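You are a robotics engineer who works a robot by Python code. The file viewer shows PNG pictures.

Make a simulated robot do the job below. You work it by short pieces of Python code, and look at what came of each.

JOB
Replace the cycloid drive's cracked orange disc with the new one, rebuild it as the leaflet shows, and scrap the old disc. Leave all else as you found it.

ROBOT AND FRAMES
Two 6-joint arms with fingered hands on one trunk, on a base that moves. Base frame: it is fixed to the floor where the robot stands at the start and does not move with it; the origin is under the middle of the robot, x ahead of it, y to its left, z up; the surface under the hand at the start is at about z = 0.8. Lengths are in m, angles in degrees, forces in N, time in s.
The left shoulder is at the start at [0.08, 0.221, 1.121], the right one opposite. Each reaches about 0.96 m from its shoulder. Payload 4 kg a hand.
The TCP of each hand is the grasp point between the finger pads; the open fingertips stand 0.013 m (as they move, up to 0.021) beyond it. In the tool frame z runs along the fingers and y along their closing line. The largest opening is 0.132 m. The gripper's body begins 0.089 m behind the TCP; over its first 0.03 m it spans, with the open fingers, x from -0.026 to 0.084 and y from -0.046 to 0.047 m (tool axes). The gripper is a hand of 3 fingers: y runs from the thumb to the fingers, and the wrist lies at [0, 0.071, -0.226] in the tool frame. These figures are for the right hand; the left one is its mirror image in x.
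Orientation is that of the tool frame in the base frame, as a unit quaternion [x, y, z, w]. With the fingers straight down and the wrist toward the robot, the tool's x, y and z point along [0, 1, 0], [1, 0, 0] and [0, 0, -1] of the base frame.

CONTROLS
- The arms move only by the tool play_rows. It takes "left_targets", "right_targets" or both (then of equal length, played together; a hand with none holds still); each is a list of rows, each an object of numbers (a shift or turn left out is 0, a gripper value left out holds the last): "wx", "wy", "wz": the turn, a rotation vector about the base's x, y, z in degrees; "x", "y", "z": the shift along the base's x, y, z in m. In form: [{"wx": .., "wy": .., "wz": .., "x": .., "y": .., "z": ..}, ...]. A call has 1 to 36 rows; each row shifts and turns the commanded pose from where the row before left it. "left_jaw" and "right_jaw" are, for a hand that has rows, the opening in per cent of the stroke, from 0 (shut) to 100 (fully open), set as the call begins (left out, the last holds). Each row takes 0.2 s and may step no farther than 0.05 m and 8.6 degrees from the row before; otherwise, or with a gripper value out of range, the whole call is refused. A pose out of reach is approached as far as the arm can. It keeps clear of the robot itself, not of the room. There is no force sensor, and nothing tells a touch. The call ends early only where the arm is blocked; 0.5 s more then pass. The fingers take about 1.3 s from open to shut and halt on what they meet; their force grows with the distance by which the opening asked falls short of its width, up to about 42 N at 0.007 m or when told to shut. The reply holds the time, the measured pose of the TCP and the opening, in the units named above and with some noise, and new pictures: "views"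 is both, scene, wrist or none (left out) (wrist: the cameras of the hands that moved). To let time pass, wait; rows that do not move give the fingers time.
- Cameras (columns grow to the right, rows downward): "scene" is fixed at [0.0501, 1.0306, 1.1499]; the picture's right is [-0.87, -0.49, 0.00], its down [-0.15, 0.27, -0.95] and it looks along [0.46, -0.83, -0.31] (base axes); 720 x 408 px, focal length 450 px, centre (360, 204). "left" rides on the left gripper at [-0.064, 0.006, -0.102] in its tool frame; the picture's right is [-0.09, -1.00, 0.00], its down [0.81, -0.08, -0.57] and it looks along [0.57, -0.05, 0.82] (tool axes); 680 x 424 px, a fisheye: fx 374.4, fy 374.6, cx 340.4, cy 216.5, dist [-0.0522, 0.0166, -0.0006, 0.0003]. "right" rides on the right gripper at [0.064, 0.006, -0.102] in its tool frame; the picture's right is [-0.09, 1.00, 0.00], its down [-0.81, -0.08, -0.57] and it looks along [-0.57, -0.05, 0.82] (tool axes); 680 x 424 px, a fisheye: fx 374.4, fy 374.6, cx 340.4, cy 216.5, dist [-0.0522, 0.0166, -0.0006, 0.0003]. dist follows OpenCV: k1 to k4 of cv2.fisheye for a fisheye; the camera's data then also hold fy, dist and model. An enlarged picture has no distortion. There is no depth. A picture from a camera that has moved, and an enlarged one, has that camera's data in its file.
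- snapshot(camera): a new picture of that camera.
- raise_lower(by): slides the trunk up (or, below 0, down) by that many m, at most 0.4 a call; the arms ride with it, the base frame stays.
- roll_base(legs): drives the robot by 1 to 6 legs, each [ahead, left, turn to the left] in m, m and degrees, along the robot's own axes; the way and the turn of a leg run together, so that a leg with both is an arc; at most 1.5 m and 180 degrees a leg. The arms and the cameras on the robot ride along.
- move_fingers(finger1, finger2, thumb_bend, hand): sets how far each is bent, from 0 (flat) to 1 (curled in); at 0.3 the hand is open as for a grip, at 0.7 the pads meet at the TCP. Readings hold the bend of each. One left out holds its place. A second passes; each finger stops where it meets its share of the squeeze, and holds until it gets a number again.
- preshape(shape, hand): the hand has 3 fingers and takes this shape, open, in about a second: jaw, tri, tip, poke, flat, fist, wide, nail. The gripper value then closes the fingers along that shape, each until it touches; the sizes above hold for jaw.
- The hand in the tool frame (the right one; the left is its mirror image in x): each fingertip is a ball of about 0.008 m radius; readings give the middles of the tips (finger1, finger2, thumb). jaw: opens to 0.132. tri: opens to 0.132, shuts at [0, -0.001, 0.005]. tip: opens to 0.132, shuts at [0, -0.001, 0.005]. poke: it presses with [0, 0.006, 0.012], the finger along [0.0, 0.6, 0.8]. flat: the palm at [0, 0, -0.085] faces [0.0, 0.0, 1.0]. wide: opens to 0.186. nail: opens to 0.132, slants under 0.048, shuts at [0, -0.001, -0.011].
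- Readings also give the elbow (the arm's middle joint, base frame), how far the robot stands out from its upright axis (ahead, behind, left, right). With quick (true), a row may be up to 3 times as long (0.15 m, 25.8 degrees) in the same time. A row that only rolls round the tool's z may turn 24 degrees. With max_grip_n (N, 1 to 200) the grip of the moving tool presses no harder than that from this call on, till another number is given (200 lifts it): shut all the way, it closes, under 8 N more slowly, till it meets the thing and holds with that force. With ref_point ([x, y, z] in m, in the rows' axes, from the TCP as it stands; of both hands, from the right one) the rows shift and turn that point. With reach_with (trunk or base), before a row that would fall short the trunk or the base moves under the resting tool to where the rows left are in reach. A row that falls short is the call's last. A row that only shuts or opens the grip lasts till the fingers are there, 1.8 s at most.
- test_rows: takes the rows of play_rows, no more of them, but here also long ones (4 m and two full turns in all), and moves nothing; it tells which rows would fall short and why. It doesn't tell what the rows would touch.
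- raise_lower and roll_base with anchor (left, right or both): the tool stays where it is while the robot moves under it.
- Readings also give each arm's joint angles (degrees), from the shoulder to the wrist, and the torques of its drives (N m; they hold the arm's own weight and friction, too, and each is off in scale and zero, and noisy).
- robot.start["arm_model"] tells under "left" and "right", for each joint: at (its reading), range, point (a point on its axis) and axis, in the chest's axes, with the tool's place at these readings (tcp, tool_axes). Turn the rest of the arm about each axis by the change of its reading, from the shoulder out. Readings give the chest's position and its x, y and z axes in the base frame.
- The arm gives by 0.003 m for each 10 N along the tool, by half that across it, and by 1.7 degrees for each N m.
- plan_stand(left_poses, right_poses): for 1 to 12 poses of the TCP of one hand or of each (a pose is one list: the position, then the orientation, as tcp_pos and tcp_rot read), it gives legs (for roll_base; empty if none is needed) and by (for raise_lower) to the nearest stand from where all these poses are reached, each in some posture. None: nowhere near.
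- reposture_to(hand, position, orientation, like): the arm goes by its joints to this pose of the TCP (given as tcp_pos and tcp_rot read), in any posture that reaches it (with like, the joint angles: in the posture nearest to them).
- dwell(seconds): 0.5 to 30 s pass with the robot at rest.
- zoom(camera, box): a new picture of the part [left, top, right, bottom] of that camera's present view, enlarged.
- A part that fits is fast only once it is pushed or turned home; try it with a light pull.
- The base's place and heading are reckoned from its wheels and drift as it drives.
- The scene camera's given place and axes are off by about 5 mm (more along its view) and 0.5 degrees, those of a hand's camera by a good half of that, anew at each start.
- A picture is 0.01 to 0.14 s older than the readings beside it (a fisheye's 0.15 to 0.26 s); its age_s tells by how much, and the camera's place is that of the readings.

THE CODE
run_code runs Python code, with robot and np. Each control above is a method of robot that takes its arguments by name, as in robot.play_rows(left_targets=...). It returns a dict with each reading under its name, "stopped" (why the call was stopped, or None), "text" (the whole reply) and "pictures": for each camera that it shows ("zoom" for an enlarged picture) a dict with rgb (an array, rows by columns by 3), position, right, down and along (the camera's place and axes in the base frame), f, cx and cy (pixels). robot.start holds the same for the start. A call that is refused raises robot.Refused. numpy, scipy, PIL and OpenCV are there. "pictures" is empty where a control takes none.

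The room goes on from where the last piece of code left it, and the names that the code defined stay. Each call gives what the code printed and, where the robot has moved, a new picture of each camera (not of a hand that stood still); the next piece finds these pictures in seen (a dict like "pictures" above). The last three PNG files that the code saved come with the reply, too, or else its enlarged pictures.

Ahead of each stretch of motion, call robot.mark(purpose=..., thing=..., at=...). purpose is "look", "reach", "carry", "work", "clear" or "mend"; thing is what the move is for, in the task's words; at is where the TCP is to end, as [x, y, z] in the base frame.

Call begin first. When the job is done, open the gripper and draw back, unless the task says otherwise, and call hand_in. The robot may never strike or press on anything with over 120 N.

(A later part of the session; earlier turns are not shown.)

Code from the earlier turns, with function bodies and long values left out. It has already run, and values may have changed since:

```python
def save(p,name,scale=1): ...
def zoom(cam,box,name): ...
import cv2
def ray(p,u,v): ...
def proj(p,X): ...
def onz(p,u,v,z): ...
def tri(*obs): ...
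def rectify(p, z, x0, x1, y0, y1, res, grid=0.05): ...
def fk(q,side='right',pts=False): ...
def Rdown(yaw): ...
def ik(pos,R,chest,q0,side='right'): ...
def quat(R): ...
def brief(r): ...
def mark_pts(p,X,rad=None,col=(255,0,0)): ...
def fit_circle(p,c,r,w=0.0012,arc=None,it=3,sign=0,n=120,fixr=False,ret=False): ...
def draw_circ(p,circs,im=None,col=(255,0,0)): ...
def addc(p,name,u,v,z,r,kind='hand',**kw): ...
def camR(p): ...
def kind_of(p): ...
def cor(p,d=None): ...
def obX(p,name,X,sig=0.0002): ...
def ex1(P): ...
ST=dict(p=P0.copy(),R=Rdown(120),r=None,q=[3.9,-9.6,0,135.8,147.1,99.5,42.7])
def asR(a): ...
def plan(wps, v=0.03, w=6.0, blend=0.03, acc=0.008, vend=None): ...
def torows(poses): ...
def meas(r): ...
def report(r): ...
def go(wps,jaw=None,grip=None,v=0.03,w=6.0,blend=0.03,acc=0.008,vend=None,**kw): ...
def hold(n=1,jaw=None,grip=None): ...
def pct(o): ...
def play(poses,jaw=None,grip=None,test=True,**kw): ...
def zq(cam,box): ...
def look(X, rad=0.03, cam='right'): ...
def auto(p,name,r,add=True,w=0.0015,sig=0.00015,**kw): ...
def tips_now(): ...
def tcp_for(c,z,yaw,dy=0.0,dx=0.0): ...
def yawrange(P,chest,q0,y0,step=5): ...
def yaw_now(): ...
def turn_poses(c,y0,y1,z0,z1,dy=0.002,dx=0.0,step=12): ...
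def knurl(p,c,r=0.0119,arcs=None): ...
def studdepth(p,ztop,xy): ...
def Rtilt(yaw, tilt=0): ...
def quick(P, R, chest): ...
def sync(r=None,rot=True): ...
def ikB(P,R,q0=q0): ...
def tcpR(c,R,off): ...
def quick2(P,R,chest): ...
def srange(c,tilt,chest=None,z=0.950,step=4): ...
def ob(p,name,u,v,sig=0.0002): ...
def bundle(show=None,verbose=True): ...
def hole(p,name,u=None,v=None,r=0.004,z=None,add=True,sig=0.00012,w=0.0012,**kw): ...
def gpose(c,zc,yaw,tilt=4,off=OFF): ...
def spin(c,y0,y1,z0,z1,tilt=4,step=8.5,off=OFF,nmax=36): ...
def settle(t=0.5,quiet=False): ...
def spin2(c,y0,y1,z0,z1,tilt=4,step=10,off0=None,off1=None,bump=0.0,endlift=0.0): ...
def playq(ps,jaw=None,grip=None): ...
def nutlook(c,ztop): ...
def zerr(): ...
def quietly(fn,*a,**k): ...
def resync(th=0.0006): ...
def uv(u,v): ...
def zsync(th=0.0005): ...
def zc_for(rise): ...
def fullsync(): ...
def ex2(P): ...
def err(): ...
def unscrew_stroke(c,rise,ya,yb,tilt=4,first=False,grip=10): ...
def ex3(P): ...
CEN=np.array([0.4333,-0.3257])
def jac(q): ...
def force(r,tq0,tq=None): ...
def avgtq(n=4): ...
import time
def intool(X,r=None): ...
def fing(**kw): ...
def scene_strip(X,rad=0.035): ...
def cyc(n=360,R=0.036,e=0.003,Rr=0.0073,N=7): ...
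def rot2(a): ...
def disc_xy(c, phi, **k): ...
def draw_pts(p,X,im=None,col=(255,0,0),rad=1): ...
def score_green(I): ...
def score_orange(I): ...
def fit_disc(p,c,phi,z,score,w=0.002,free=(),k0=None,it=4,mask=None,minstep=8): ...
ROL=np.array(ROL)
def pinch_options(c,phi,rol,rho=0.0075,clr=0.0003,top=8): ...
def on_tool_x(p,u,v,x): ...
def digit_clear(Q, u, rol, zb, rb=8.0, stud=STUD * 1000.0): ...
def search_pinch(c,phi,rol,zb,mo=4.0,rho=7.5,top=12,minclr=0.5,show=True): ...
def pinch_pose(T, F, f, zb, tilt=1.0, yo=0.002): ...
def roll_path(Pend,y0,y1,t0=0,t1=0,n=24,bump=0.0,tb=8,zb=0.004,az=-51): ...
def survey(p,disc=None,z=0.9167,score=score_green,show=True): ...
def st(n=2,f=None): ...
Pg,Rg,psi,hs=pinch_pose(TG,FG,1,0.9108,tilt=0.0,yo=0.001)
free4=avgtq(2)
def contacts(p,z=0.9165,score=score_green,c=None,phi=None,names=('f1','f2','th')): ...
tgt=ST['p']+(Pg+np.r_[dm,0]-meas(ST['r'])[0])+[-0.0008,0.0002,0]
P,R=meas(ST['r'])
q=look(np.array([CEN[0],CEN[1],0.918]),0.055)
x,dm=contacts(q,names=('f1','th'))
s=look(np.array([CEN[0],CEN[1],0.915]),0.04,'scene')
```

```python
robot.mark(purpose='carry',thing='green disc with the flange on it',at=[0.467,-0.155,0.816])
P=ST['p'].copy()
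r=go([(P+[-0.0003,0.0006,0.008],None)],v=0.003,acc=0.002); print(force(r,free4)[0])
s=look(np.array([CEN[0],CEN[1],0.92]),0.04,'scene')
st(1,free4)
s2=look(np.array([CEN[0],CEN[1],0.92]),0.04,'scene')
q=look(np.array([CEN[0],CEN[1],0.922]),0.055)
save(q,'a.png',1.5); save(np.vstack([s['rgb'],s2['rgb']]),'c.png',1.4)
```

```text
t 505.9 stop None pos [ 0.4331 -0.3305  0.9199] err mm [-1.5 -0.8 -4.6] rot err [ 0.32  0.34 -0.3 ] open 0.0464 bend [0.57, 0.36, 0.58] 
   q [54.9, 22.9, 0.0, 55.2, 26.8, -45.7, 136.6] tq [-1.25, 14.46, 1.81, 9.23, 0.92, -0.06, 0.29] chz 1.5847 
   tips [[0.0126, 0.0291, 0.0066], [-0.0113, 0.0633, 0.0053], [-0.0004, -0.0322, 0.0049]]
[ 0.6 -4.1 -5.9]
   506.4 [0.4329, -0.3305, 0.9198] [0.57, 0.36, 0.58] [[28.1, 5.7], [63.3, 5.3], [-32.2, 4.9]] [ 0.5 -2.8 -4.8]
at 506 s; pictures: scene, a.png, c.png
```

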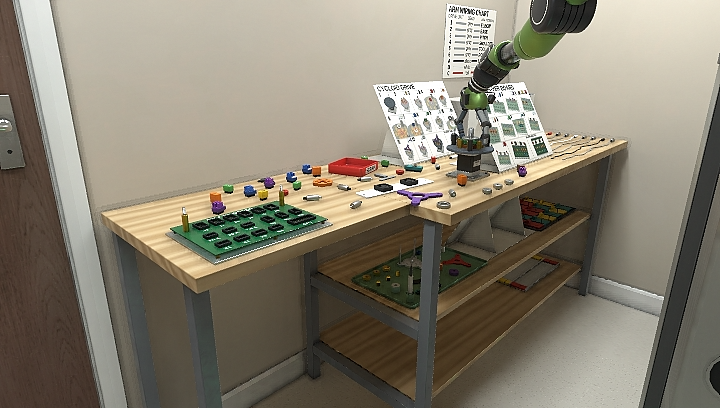

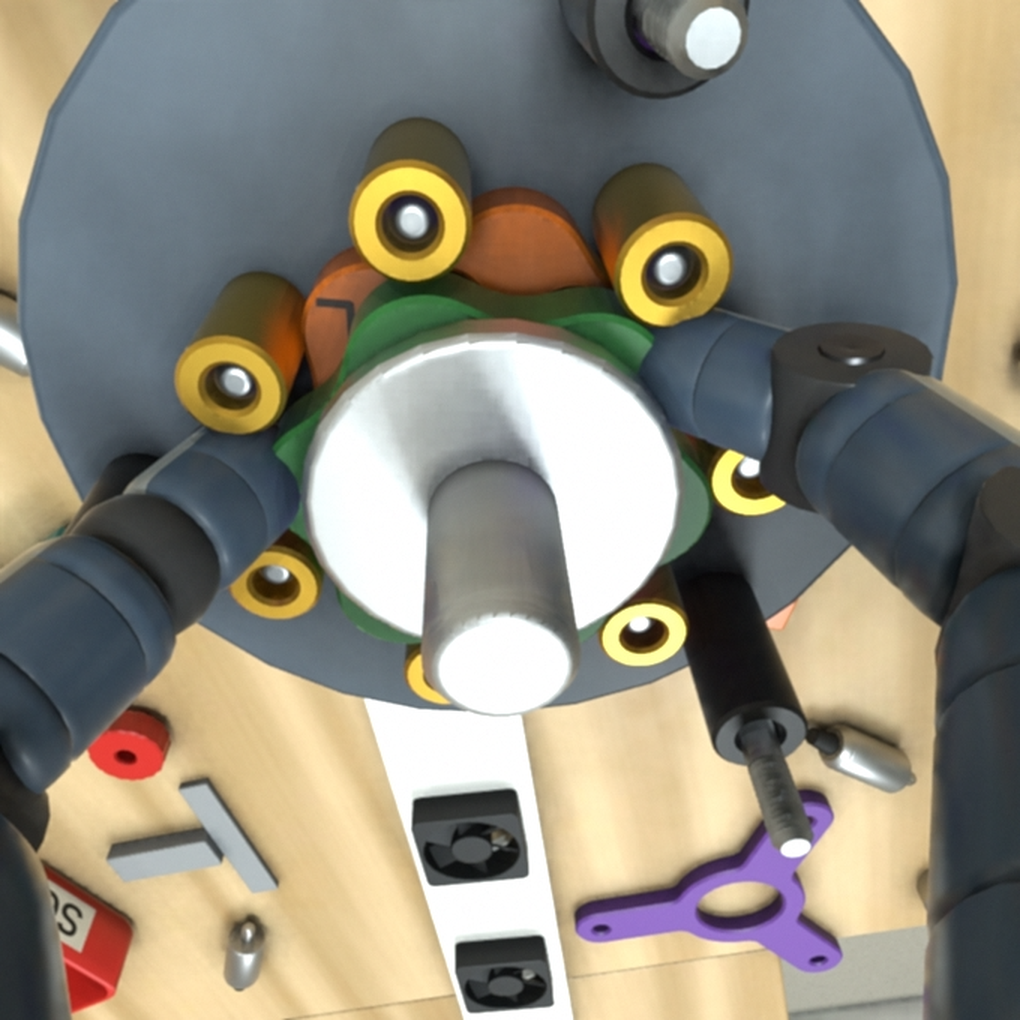

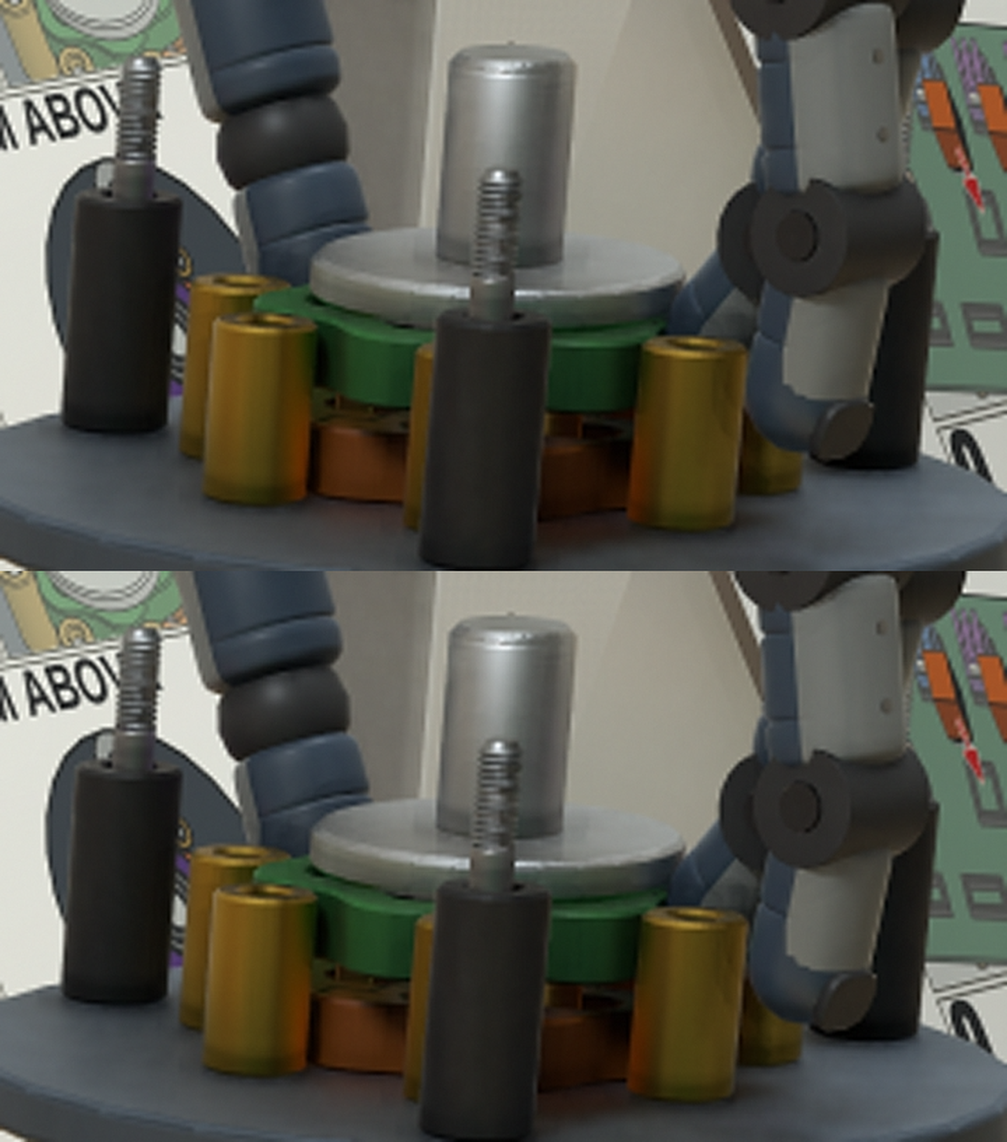

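```python
st(2,free4)
q=look(np.array([CEN[0],CEN[1],0.92]),0.045); x,dm=contacts(q,z=0.9185,phi=113,names=('f1','th'))
for zz in (0.9250,0.927):
    c1,rr,inl=fit_circle(q,[0.4335,-0.3255,zz],0.0241,w=0.002); print('rim',zz,((c1[:2]-CEN[:2]-dm)*1e3).round(1),rr,inl)
    c2,rr,inl=fit_circle(q,[0.4335,-0.3255,zz+0.0275],0.0074,w=0.003); print('top',((c2[:2]-CEN[:2]-dm)*1e3).round(1),rr,inl)
save(q,'a.png',1.5)
s=look(np.array([CEN[0],CEN[1],0.912]),0.025,'scene'); im=(255*(s['rgb']/255.)**0.6).astype(np.uint8); save(im,'c.png',1.8)
```

```text
506.9 [0.4328, -0.3305, 0.9198] [0.57, 0.36, 0.58] [[28.1, 5.7], [63.3, 5.3], [-32.2, 4.9]] [ 0.9 -3.2 -5.4]
   507.4 [0.4328, -0.3305, 0.9198] [0.57, 0.36, 0.58] [[28.1, 5.7], [63.3, 5.3], [-32.2, 4.9]] [ 0.6 -3.  -5.5]
roller shifts [(0.6, -1.7), (0.4, -1.4), (0.1, -1.5), None, (0.4, -0.9), (-0.2, -1.3), (0.2, -1.3)] mean [ 0.24 -1.34]
disc [ 434.24 -325.67  113.22] 162 0.73 ecc [0.8 1.6] 62
  f1 [-31.5  -2.9] z 0.9142 to disc 3.4 normal 165 rollers [0 1] [ 5.  12.8]
  th [ 26.9 -15.6] z 0.9147 to disc 0.3 normal -27 rollers [5 4] [ 7.8 10.3]
rim 0.925 [-0.8 -1.1] 0.0233791424106247 0.6333333333333333
top [-0.8 -0.2] 0.006876078662864784 0.675
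rim 0.927 [-1.4 -0.1] 0.024367648146952 0.6166666666666667
top [-1.7 -1.9] 0.006671432592099755 0.6666666666666666
at 507 s; pictures: scene, a.png, c.png
```

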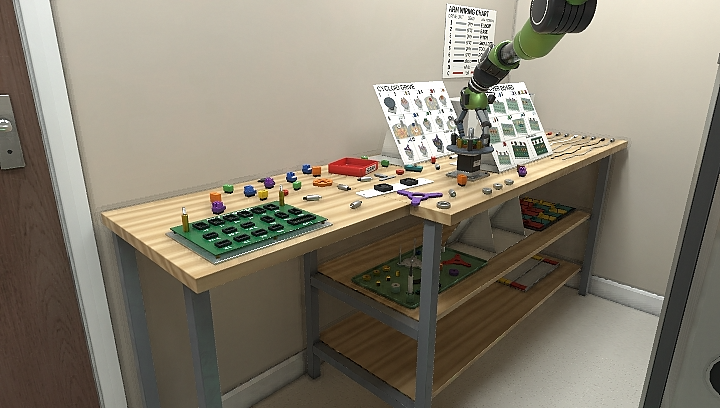

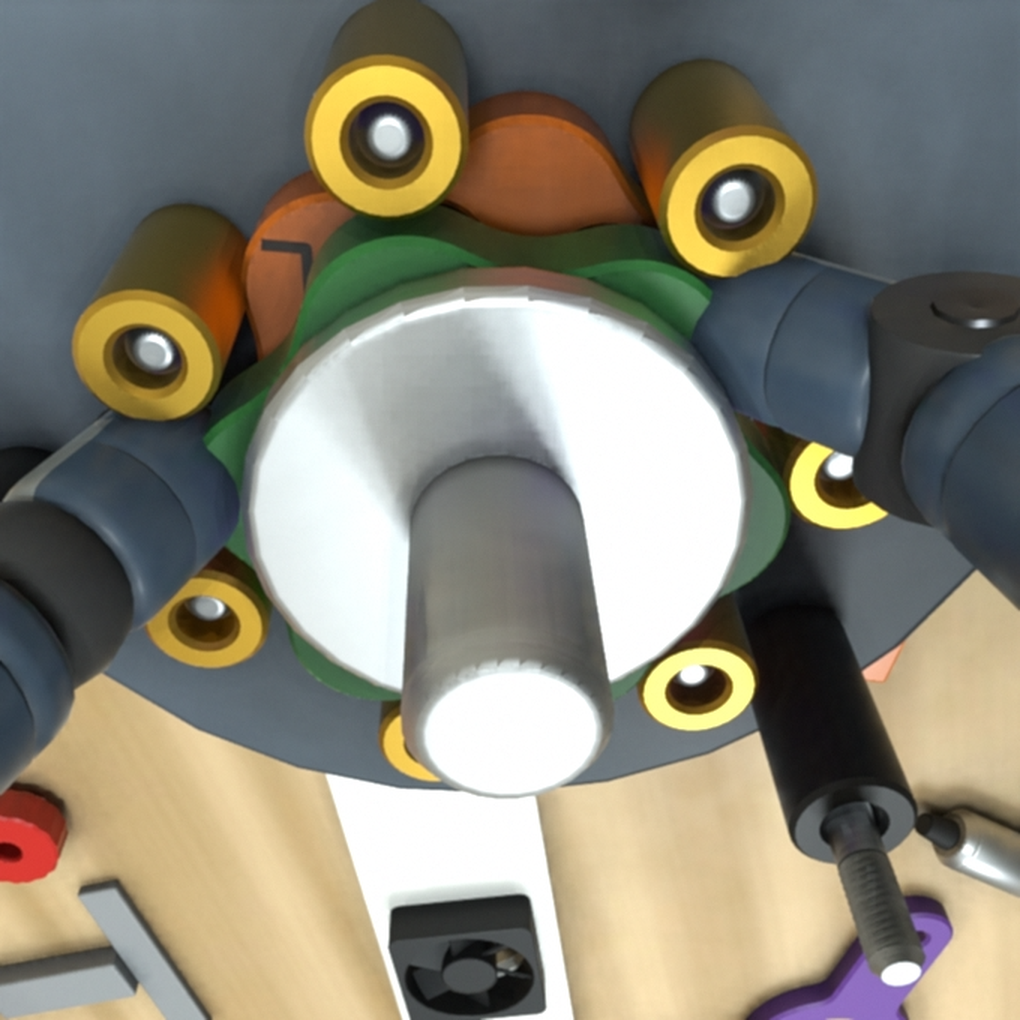

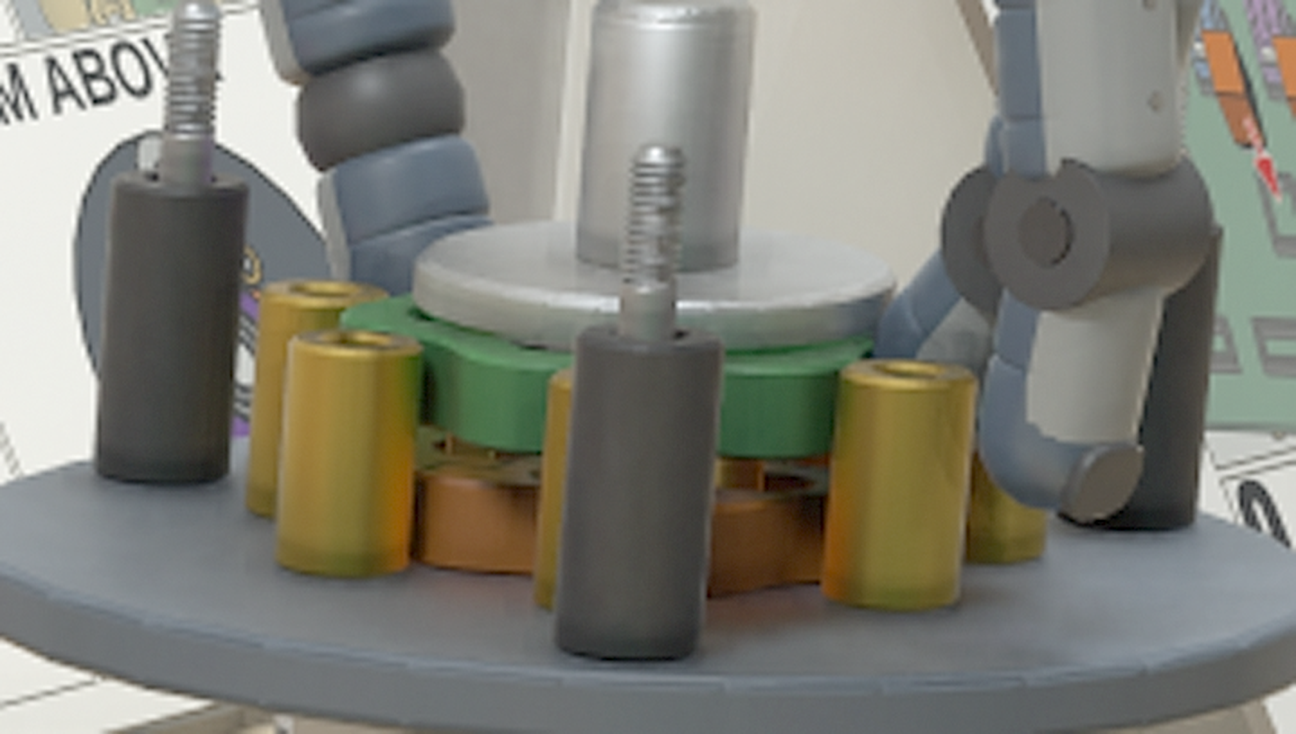

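```python
r=play([(ST['p']+[0,-0.0005,-0.0005],ST['R']),(ST['p']+[0,-0.001,-0.001],ST['R']),(ST['p']+[0,-0.001,-0.001],ST['R'])],grip=10,test=False); print(force(r,free4)[0])
st(2,free4)
q=look(np.array([CEN[0],CEN[1],0.92]),0.045); x,dm=contacts(q,z=0.9185,phi=113,names=('f1','th'))
save(q,'a.png',1.5)
s=look(np.array([CEN[0],CEN[1],0.918]),0.03,'scene'); im=(255*(s['rgb']/255.)**0.6).astype(np.uint8); save(im,'c.png',1.8)
```

```text
t 508.1 stop None pos [ 0.4332 -0.3307  0.92  ] err mm [-1.4 -0.  -3.5] rot err [ 0.29  0.19 -0.14] open 0.0467 bend [0.57, 0.36, 0.58] 
   q [55.0, 23.0, 0.0, 55.1, 26.9, -45.8, 136.4] tq [-0.85, 15.24, 1.64, 8.09, 0.62, 0.15, 0.22] chz 1.5848 
   tips [[0.0119, 0.0291, 0.0055], [-0.0113, 0.0633, 0.0053], [-0.0004, -0.0322, 0.0049]]
[ 0.4 -2.5 -3.2]
   508.6 [0.4332, -0.3307, 0.92] [0.57, 0.36, 0.58] [[29.1, 5.5], [63.3, 5.3], [-32.2, 4.9]] [ 0.9 -2.6 -4.5]
   509.1 [0.4332, -0.3307, 0.92] [0.57, 0.36, 0.58] [[29.1, 5.5], [63.3, 5.3], [-32.2, 4.9]] [ 0.6 -2.6 -3.9]
roller shifts [(0.6, -1.7), (0.3, -1.4), (0.1, -1.5), None, (0.3, -0.8), (-0.2, -1.2), (0.1, -1.3)] mean [ 0.2  -1.31]
disc [ 434.22 -325.63  113.1 ] 165 0.73 ecc [0.8 1.6] 62
  f1 [-31.6  -2. ] z 0.9146 to disc 3.8 normal 162 rollers [0 1] [ 5.9 11.9]
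  th [ 27.3 -15.9] z 0.9149 to disc 0.8 normal -27 rollers [5 4] [ 7.8 10.3]
at 509 s; pictures: scene, a.png, c.png
```

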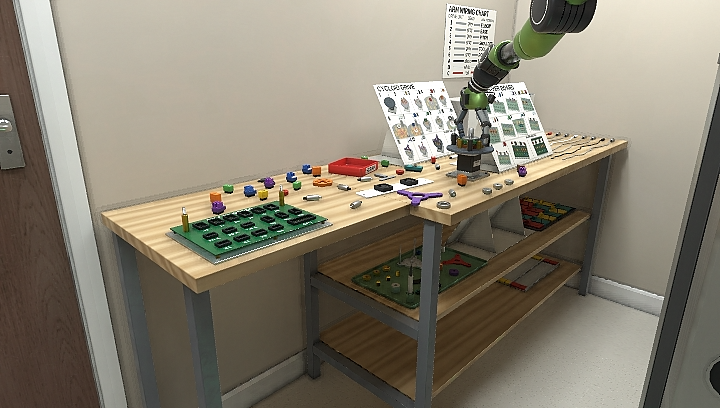

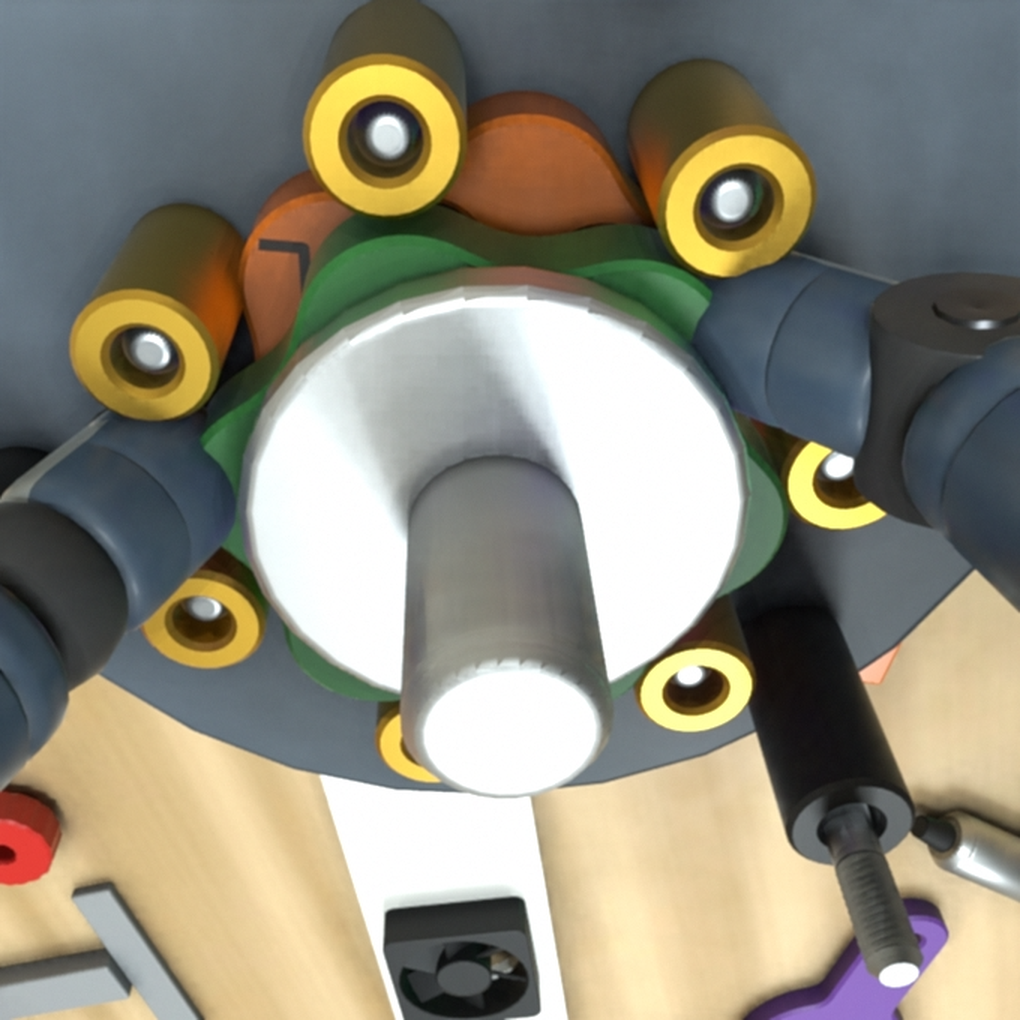

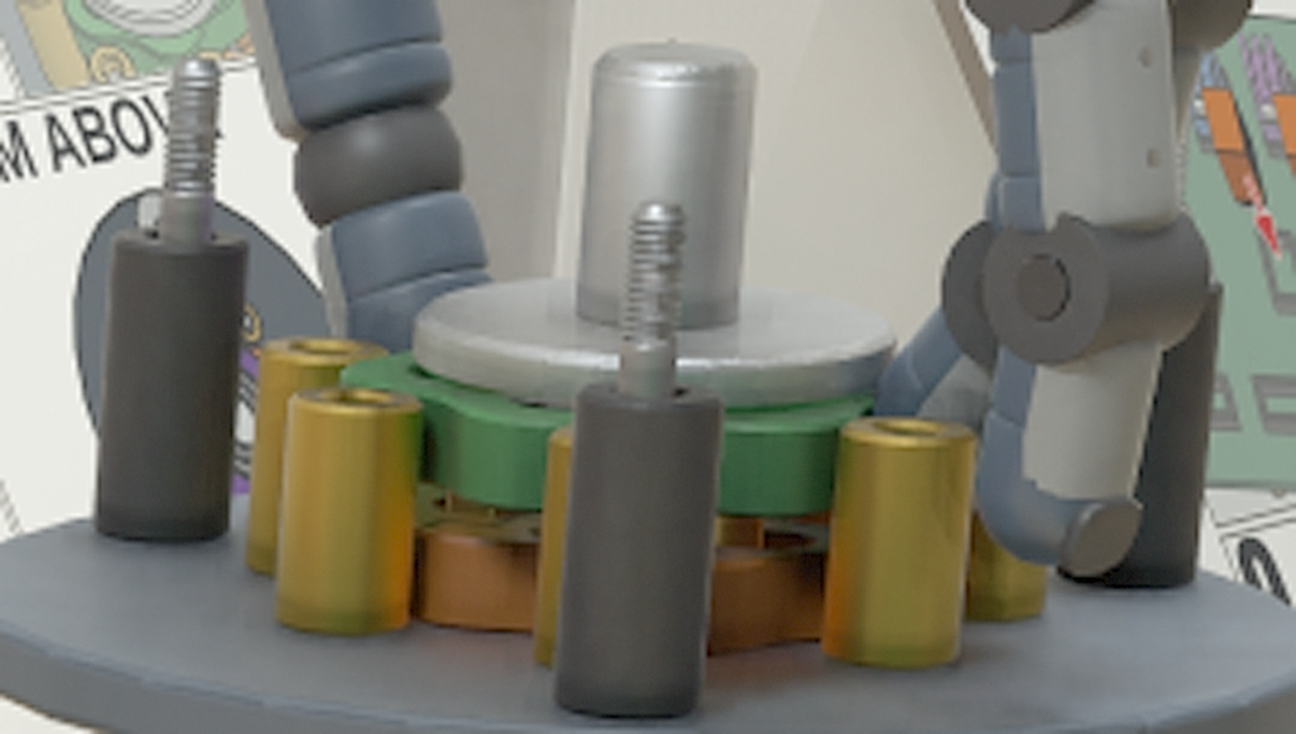

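```python
robot.mark(purpose='mend',thing='green disc with the flange on it',at=[0.4345,-0.328,0.916])
r=go([(np.array([0.4346,-0.3295,0.9175]),None)],v=0.003,acc=0.003,grip=30)
r=fing(finger1=0.515,thumb_bend=0.525)
st(2,free4)
q=look(np.array([CEN[0],CEN[1],0.918]),0.05); x,dm=contacts(q,z=0.9165,phi=113,names=('f1','th'))
save(q,'a.png',1.5)
s=look(np.array([CEN[0],CEN[1],0.918]),0.03,'scene'); im=(255*(s['rgb']/255.)**0.6).astype(np.uint8); save(im,'c.png',1.8)
rol,ok,_=survey(q,show=False); rr=np.where(ok[:,None],rol[:,:2],ROL[:,:2]+dm)
o=pinch_options(x[:2]/1e3,x[2],rr,rho=0.006,clr=0.0015,top=4)
```

```text
t 510.0 stop None pos [ 0.4331 -0.3294  0.9168] err mm [-1.5  0.1 -0.7] rot err [ 0.19  0.12 -0.2 ] open 0.0457 bend [0.58, 0.36, 0.57] 
   q [54.9, 23.2, 0.0, 54.1, 27.3, -44.8, 136.0] tq [-2.18, 13.2, 1.58, 6.72, 0.87, 0.4, 0.19] chz 1.586 
   tips [[0.0124, 0.0291, 0.0046], [-0.0113, 0.0633, 0.0053], [-0.0004, -0.0322, 0.0049]]
t 512.1 stop None pos [ 0.4344 -0.329   0.9174] err mm [-0.2  0.5 -0.1] rot err [ 0.23  0.28 -0.04] open 0.063 bend [0.51, 0.36, 0.53] 
   q [54.8, 23.1, 0.0, 54.4, 27.2, -45.1, 136.0] tq [-0.82, 13.25, 1.41, 7.99, 0.4, 0.33, 0.15] chz 1.5846 
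   tips [[0.0116, 0.0398, 0.006], [-0.0113, 0.0633, 0.0053], [0.0002, -0.038, 0.0051]]
   512.6 [0.4347, -0.3289, 0.9176] [0.51, 0.36, 0.53] [[39.8, 6.0], [63.3, 5.3], [-36.8, 5.0]] [-0.5 -0.8  0.1]
   513.1 [0.4347, -0.3289, 0.9177] [0.51, 0.36, 0.53] [[39.8, 6.0], [63.3, 5.3], [-36.8, 5.0]] [-0.4 -0.9 -0.3]
roller shifts [(0.8, -0.6), (0.8, 0.0), (0.6, -0.3), (0.4, -0.1), (0.9, 0.2), (0.3, -0.4), (0.4, -0.3)] mean [ 0.59 -0.22]
disc [ 434.72 -324.29  111.24] 263 0.97 ecc [1.  1.8] 62
  f1 [-40.1   3.5] z 0.9119 to disc 13.2 normal 157 rollers [1 0] [ 8.9 12.5]
  th [ 32.2 -18.1] z 0.9125 to disc 6.3 normal -25 rollers [5 4] [ 8.8 10.5]
gap 0 at -130: ball R 30.0..30.4, normal rel -8..18, max clr 2.9
gap 1 at 178: ball R 32.6..33.8, normal rel -26..-17, max clr 3.0
gap 2 at 126: ball R 36.5..37.2, normal rel -18..-6, max clr 3.2
gap 3 at 75: ball R 38.5..39.0, normal rel -14..2, max clr 3.8
gap 4 at 24: ball R 38.5..38.6, normal rel -9..7, max clr 3.7
gap 5 at -28: ball R 36.3..36.7, normal rel -0..14, max clr 3.5
gap 6 at -79: ball R 32.9..33.7, normal rel 15..24, max clr 2.7
dev 1 gaps -130 75 [-20.  -22.6] [11.9 36.6] clr 2.3 1.8  com off -6.9  line 62
dev 3 gaps 126 -79 [-22.1  29.6] [  4.9 -33.4] clr 2.9 1.6  com off 10.3  line -67
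dev 7 gaps 178 -28 [-33.8  -0.3] [ 32.6 -16.4] clr 1.5 2.8  com off 10.3  line -13
dev 7 gaps -130 24 [-18.6 -23.6] [34.2 17.7] clr 1.8 1.5  com off 7.3  line 38
at 513 s; pictures: scene, right, a.png, c.png
```

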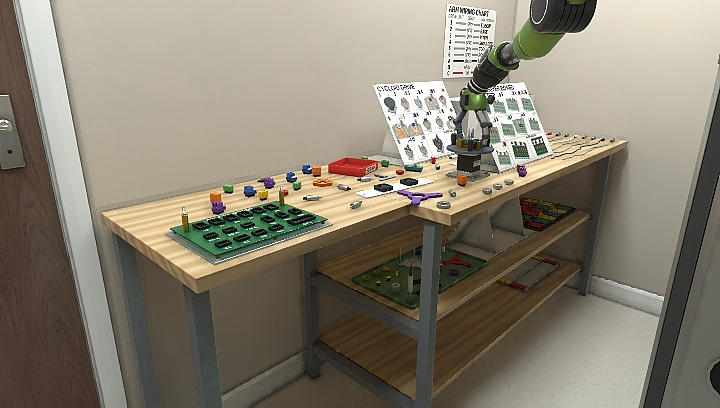

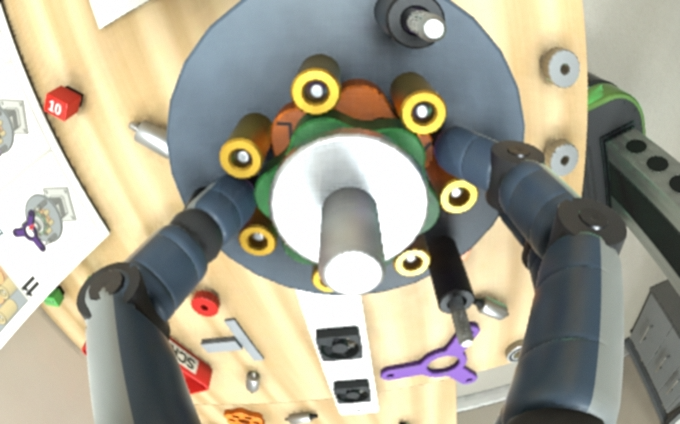

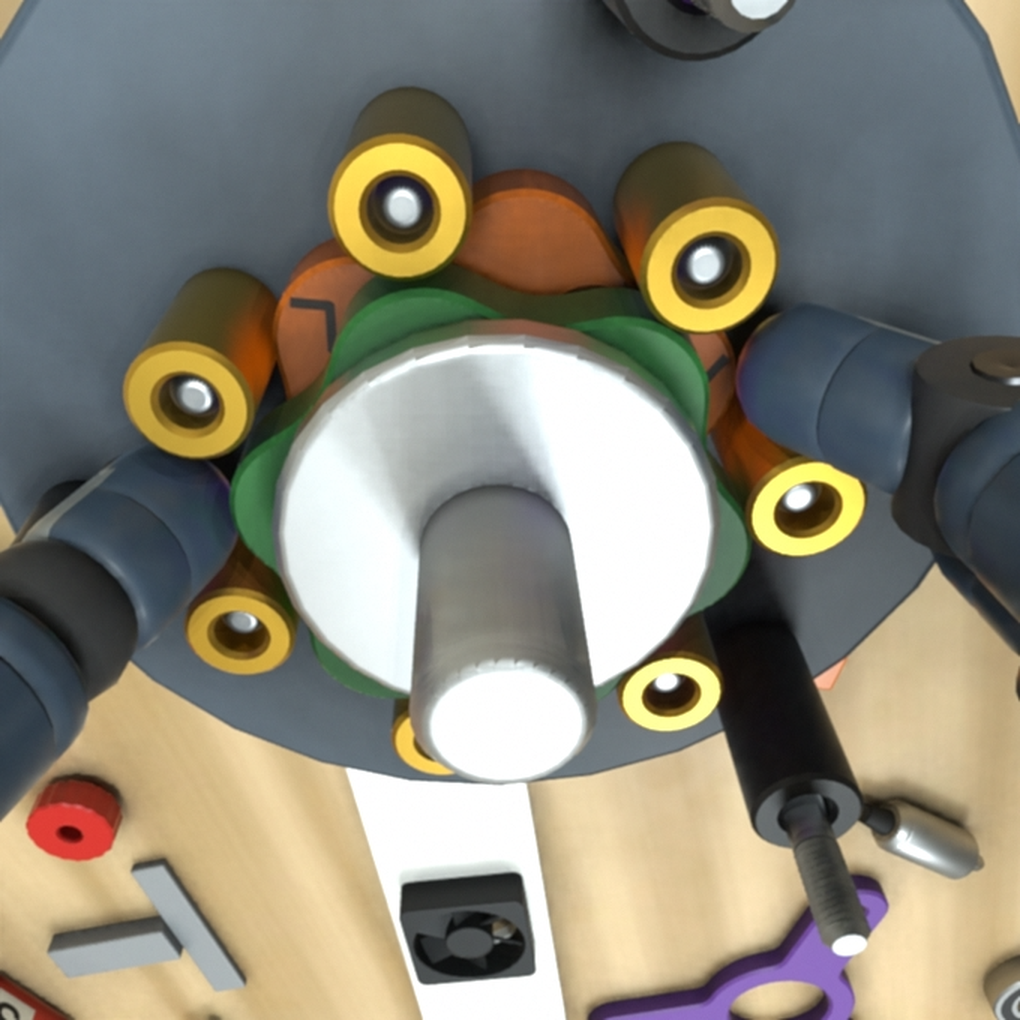

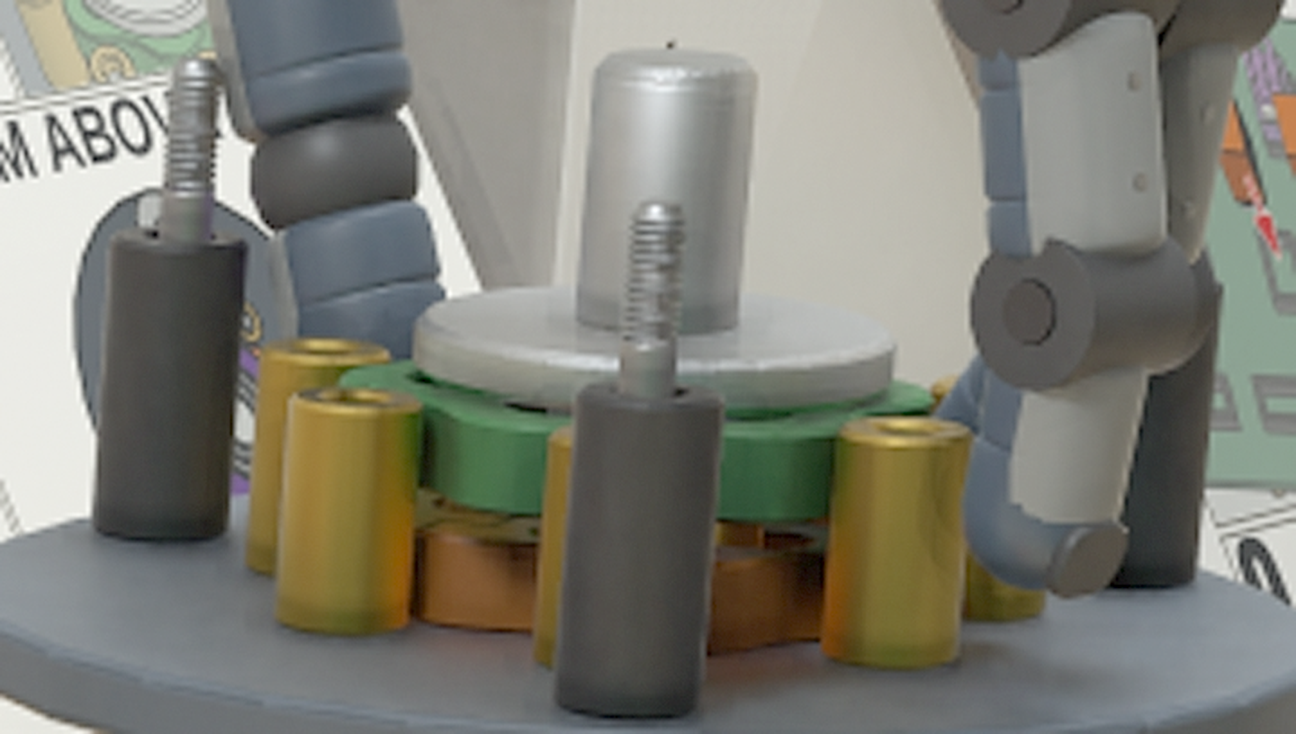

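```python
r=play([(ST['p']+[0.0,0.0005,-0.0008],ST['R'])],test=False)
r=fing(finger1=0.572,thumb_bend=0.557)
st(2,free4)
q=look(np.array([CEN[0],CEN[1],0.918]),0.05); x,dm=contacts(q,z=0.9165,phi=112,names=('f1','th'))
save(q,'a.png',1.5)
s0=look(np.array([CEN[0],CEN[1],0.918]),0.03,'scene'); im=(255*(s0['rgb']/255.)**0.6).astype(np.uint8); save(im,'c.png',1.8)
```

```text
t 513.5 stop None pos [ 0.4347 -0.3289  0.9176] err mm [0.1 0.1 0.9] rot err [ 0.23  0.28 -0.04] open 0.0623 bend [0.51, 0.36, 0.53] 
   q [54.8, 23.1, 0.0, 54.4, 27.3, -45.0, 136.0] tq [0.08, 13.31, 1.82, 7.04, 0.46, 0.53, 0.12] chz 1.5846 
   tips [[0.0116, 0.0398, 0.006], [-0.0113, 0.0633, 0.0053], [0.0007, -0.0368, 0.005]]
t 514.8 stop None pos [ 0.4343 -0.3285  0.9175] err mm [-0.3  0.5  0.8] rot err [ 0.23  0.28 -0.04] open 0.0562 bend [0.54, 0.36, 0.54] 
   q [54.8, 23.0, 0.0, 54.4, 27.3, -45.1, 135.9] tq [-0.27, 13.42, 1.32, 7.0, 0.24, 0.56, 0.09] chz 1.5846 
   tips [[0.012, 0.0344, 0.0065], [-0.0113, 0.0633, 0.0053], [-0.0002, -0.0358, 0.0035]]
   515.3 [0.4342, -0.3275, 0.9177] [0.54, 0.36, 0.54] [[34.4, 6.5], [63.3, 5.3], [-36.7, 5.4]] [0.2 0.4 1.7]
   515.9 [0.4343, -0.3276, 0.9178] [0.54, 0.36, 0.54] [[34.4, 6.5], [63.3, 5.3], [-35.8, 5.1]] [-0.1  0.2  1.6]
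roller shifts [(0.8, -0.7), (0.8, -0.1), (0.6, -0.4), (0.2, -0.2), (0.9, 0.1), (0.2, -0.5), (0.4, -0.4)] mean [ 0.53 -0.32]
disc [ 434.65 -324.41  111.2 ] 268 0.97 ecc [0.9 1.8] 62
  f1 [-35.7   2.2] z 0.9115 to disc 8.7 normal 156 rollers [1 0] [ 8.3 10.2]
  th [ 31.3 -15.5] z 0.9125 to disc 4.5 normal -17 rollers [4 5] [ 8.3 10.2]
at 516 s; pictures: scene, right, a.png, c.png
```

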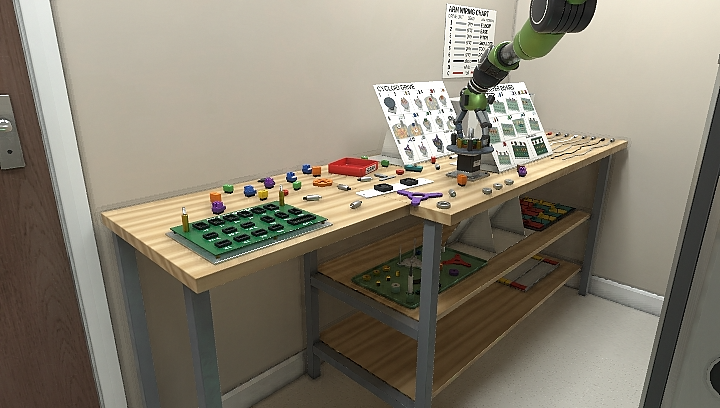

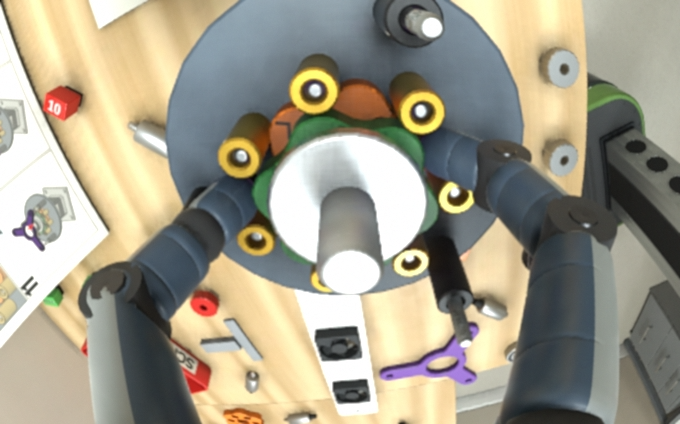

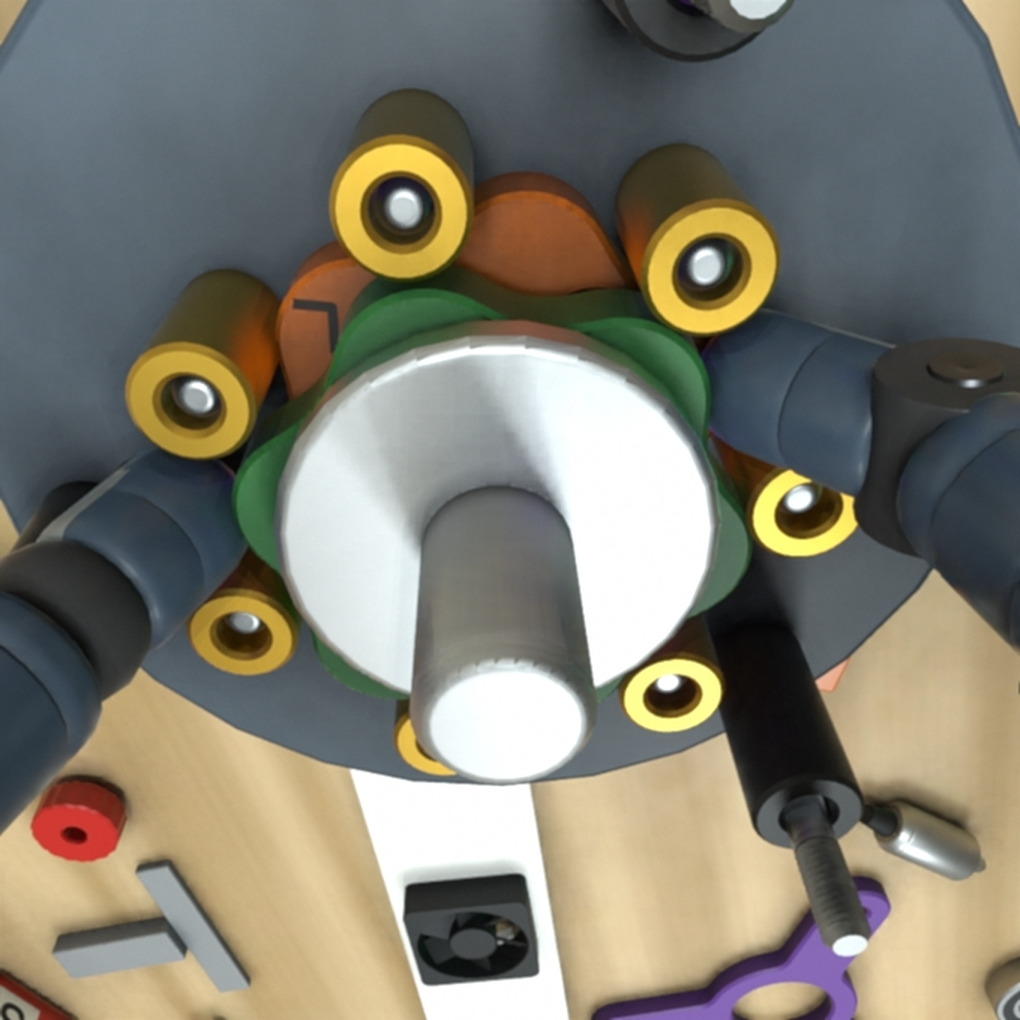

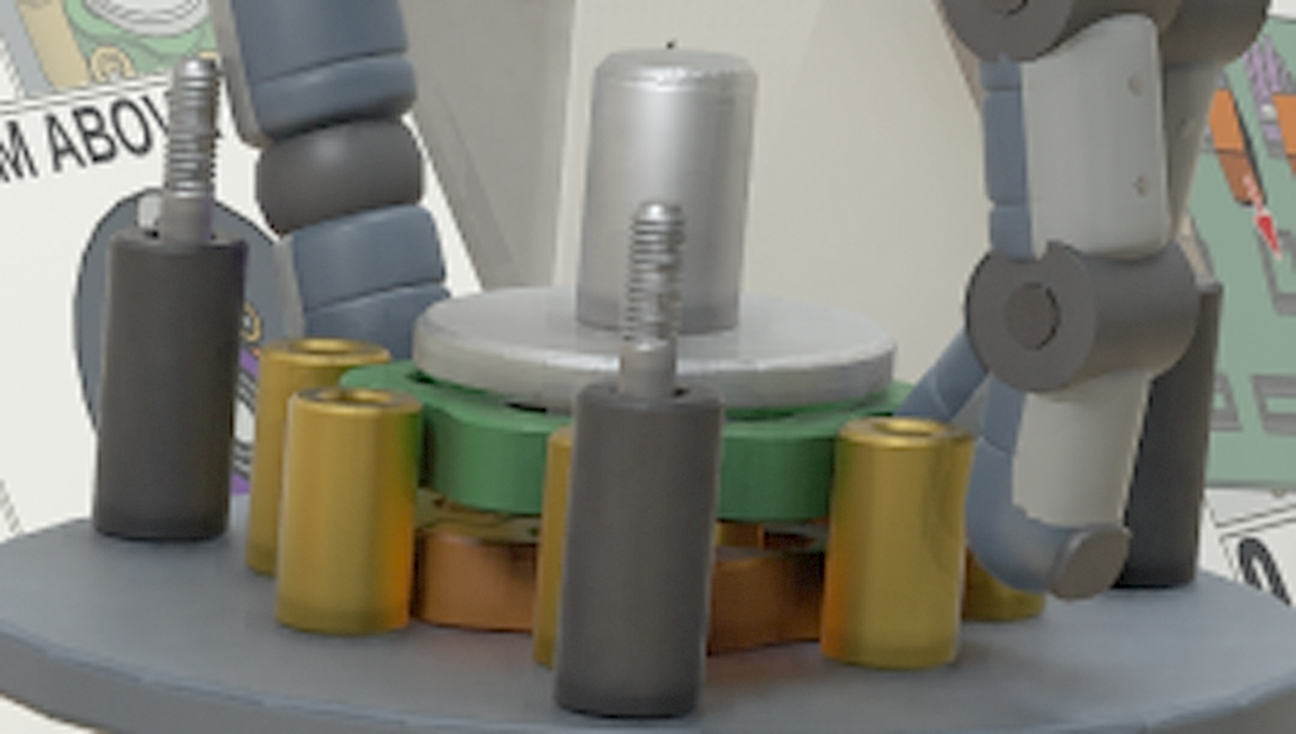

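```python
frames=[]
for i in range(14):
    z=robot.zoom(camera='right',box=[170,110,530,290]); frames.append(z['pictures']['zoom']); 
    if i==0: print(z['text'][:200], {k:v for k,v in z.items() if k not in('pictures','text')})
    time.sleep(0.03)
r=settle(quiet=True); print(r['clock'])
g=[cv2.cvtColor(f['rgb'],cv2.COLOR_RGB2GRAY).astype(np.float32) for f in frames]; print(g[0].shape,[f.get('age_s') for f in frames])
save(frames[0],'a.png',2)
H,W=g[0].shape
def shift(a,b,box):
    l,t,r_,b_=box; w=cv2.createHanningWindow((r_-l,b_-t),cv2.CV_32F)
    (dx,dy),_=cv2.phaseCorrelate(a[t:b_,l:r_].copy(),b[t:b_,l:r_].copy(),w); return round(dx,2),round(dy,2)
sx=W/360
for nm,bx in dict(thumb=(175,185,245,255),f1=(430,125,510,195),flange=(310,200,390,285),roller=(290,112,345,135)).items():
    box=[int((bx[0]-170)*sx),int((bx[1]-110)*sx),int((bx[2]-170)*sx),min(H,int((bx[3]-110)*sx))]
    print(nm,[shift(g[0],b,box) for b in g[1:]])
```

```text
1.65 times; it has an f, cx and cy of its own {'stopped': None, '1.65 times; it has an f, cx and cy of its own': ''}
516.4
(680, 680) [0.178, 0.178, 0.178, 0.178, 0.178, 0.178, 0.178, 0.178, 0.178, 0.178, 0.178, 0.178, 0.178, 0.178]
thumb [(0.43, 0.57), (0.45, 0.58), (0.5, 0.64), (0.45, 0.56), (0.47, 0.56), (0.49, 0.43), (0.45, 0.61), (0.62, 0.62), (0.51, 0.58), (0.62, 0.45), (0.46, 0.56), (0.43, 0.52), (0.59, 0.5)]
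f1 [(-0.05, 0.45), (0.1, 0.51), (0.03, 0.49), (-0.02, 0.48), (-0.12, 0.5), (-0.02, 0.57), (0.03, 0.61), (-0.05, 0.52), (0.15, 0.57), (-0.01, 0.51), (-0.04, 0.49), (0.08, 0.45), (0.08, 0.47)]
flange [(0.03, -0.15), (-0.01, 0.0), (-0.02, 0.04), (0.1, -0.16), (-0.01, -0.1), (-0.02, -0.02), (-0.04, -0.0), (-0.02, -0.09), (0.06, -0.12), (0.06, -0.12), (0.03, -0.19), (0.02, -0.05), (0.01, 0.01)]
roller [(-0.18, -0.24), (0.22, 0.6), (-0.24, 0.31), (-0.21, 0.23), (0.54, 0.66), (0.12, 0.75), (-0.19, 0.55), (0.02, 0.54), (0.1, 0.48), (0.09, 0.71), (0.32, 0.39), (0.01, 0.66), (0.23, 0.5)]
at 516 s; pictures: scene, a.png
```

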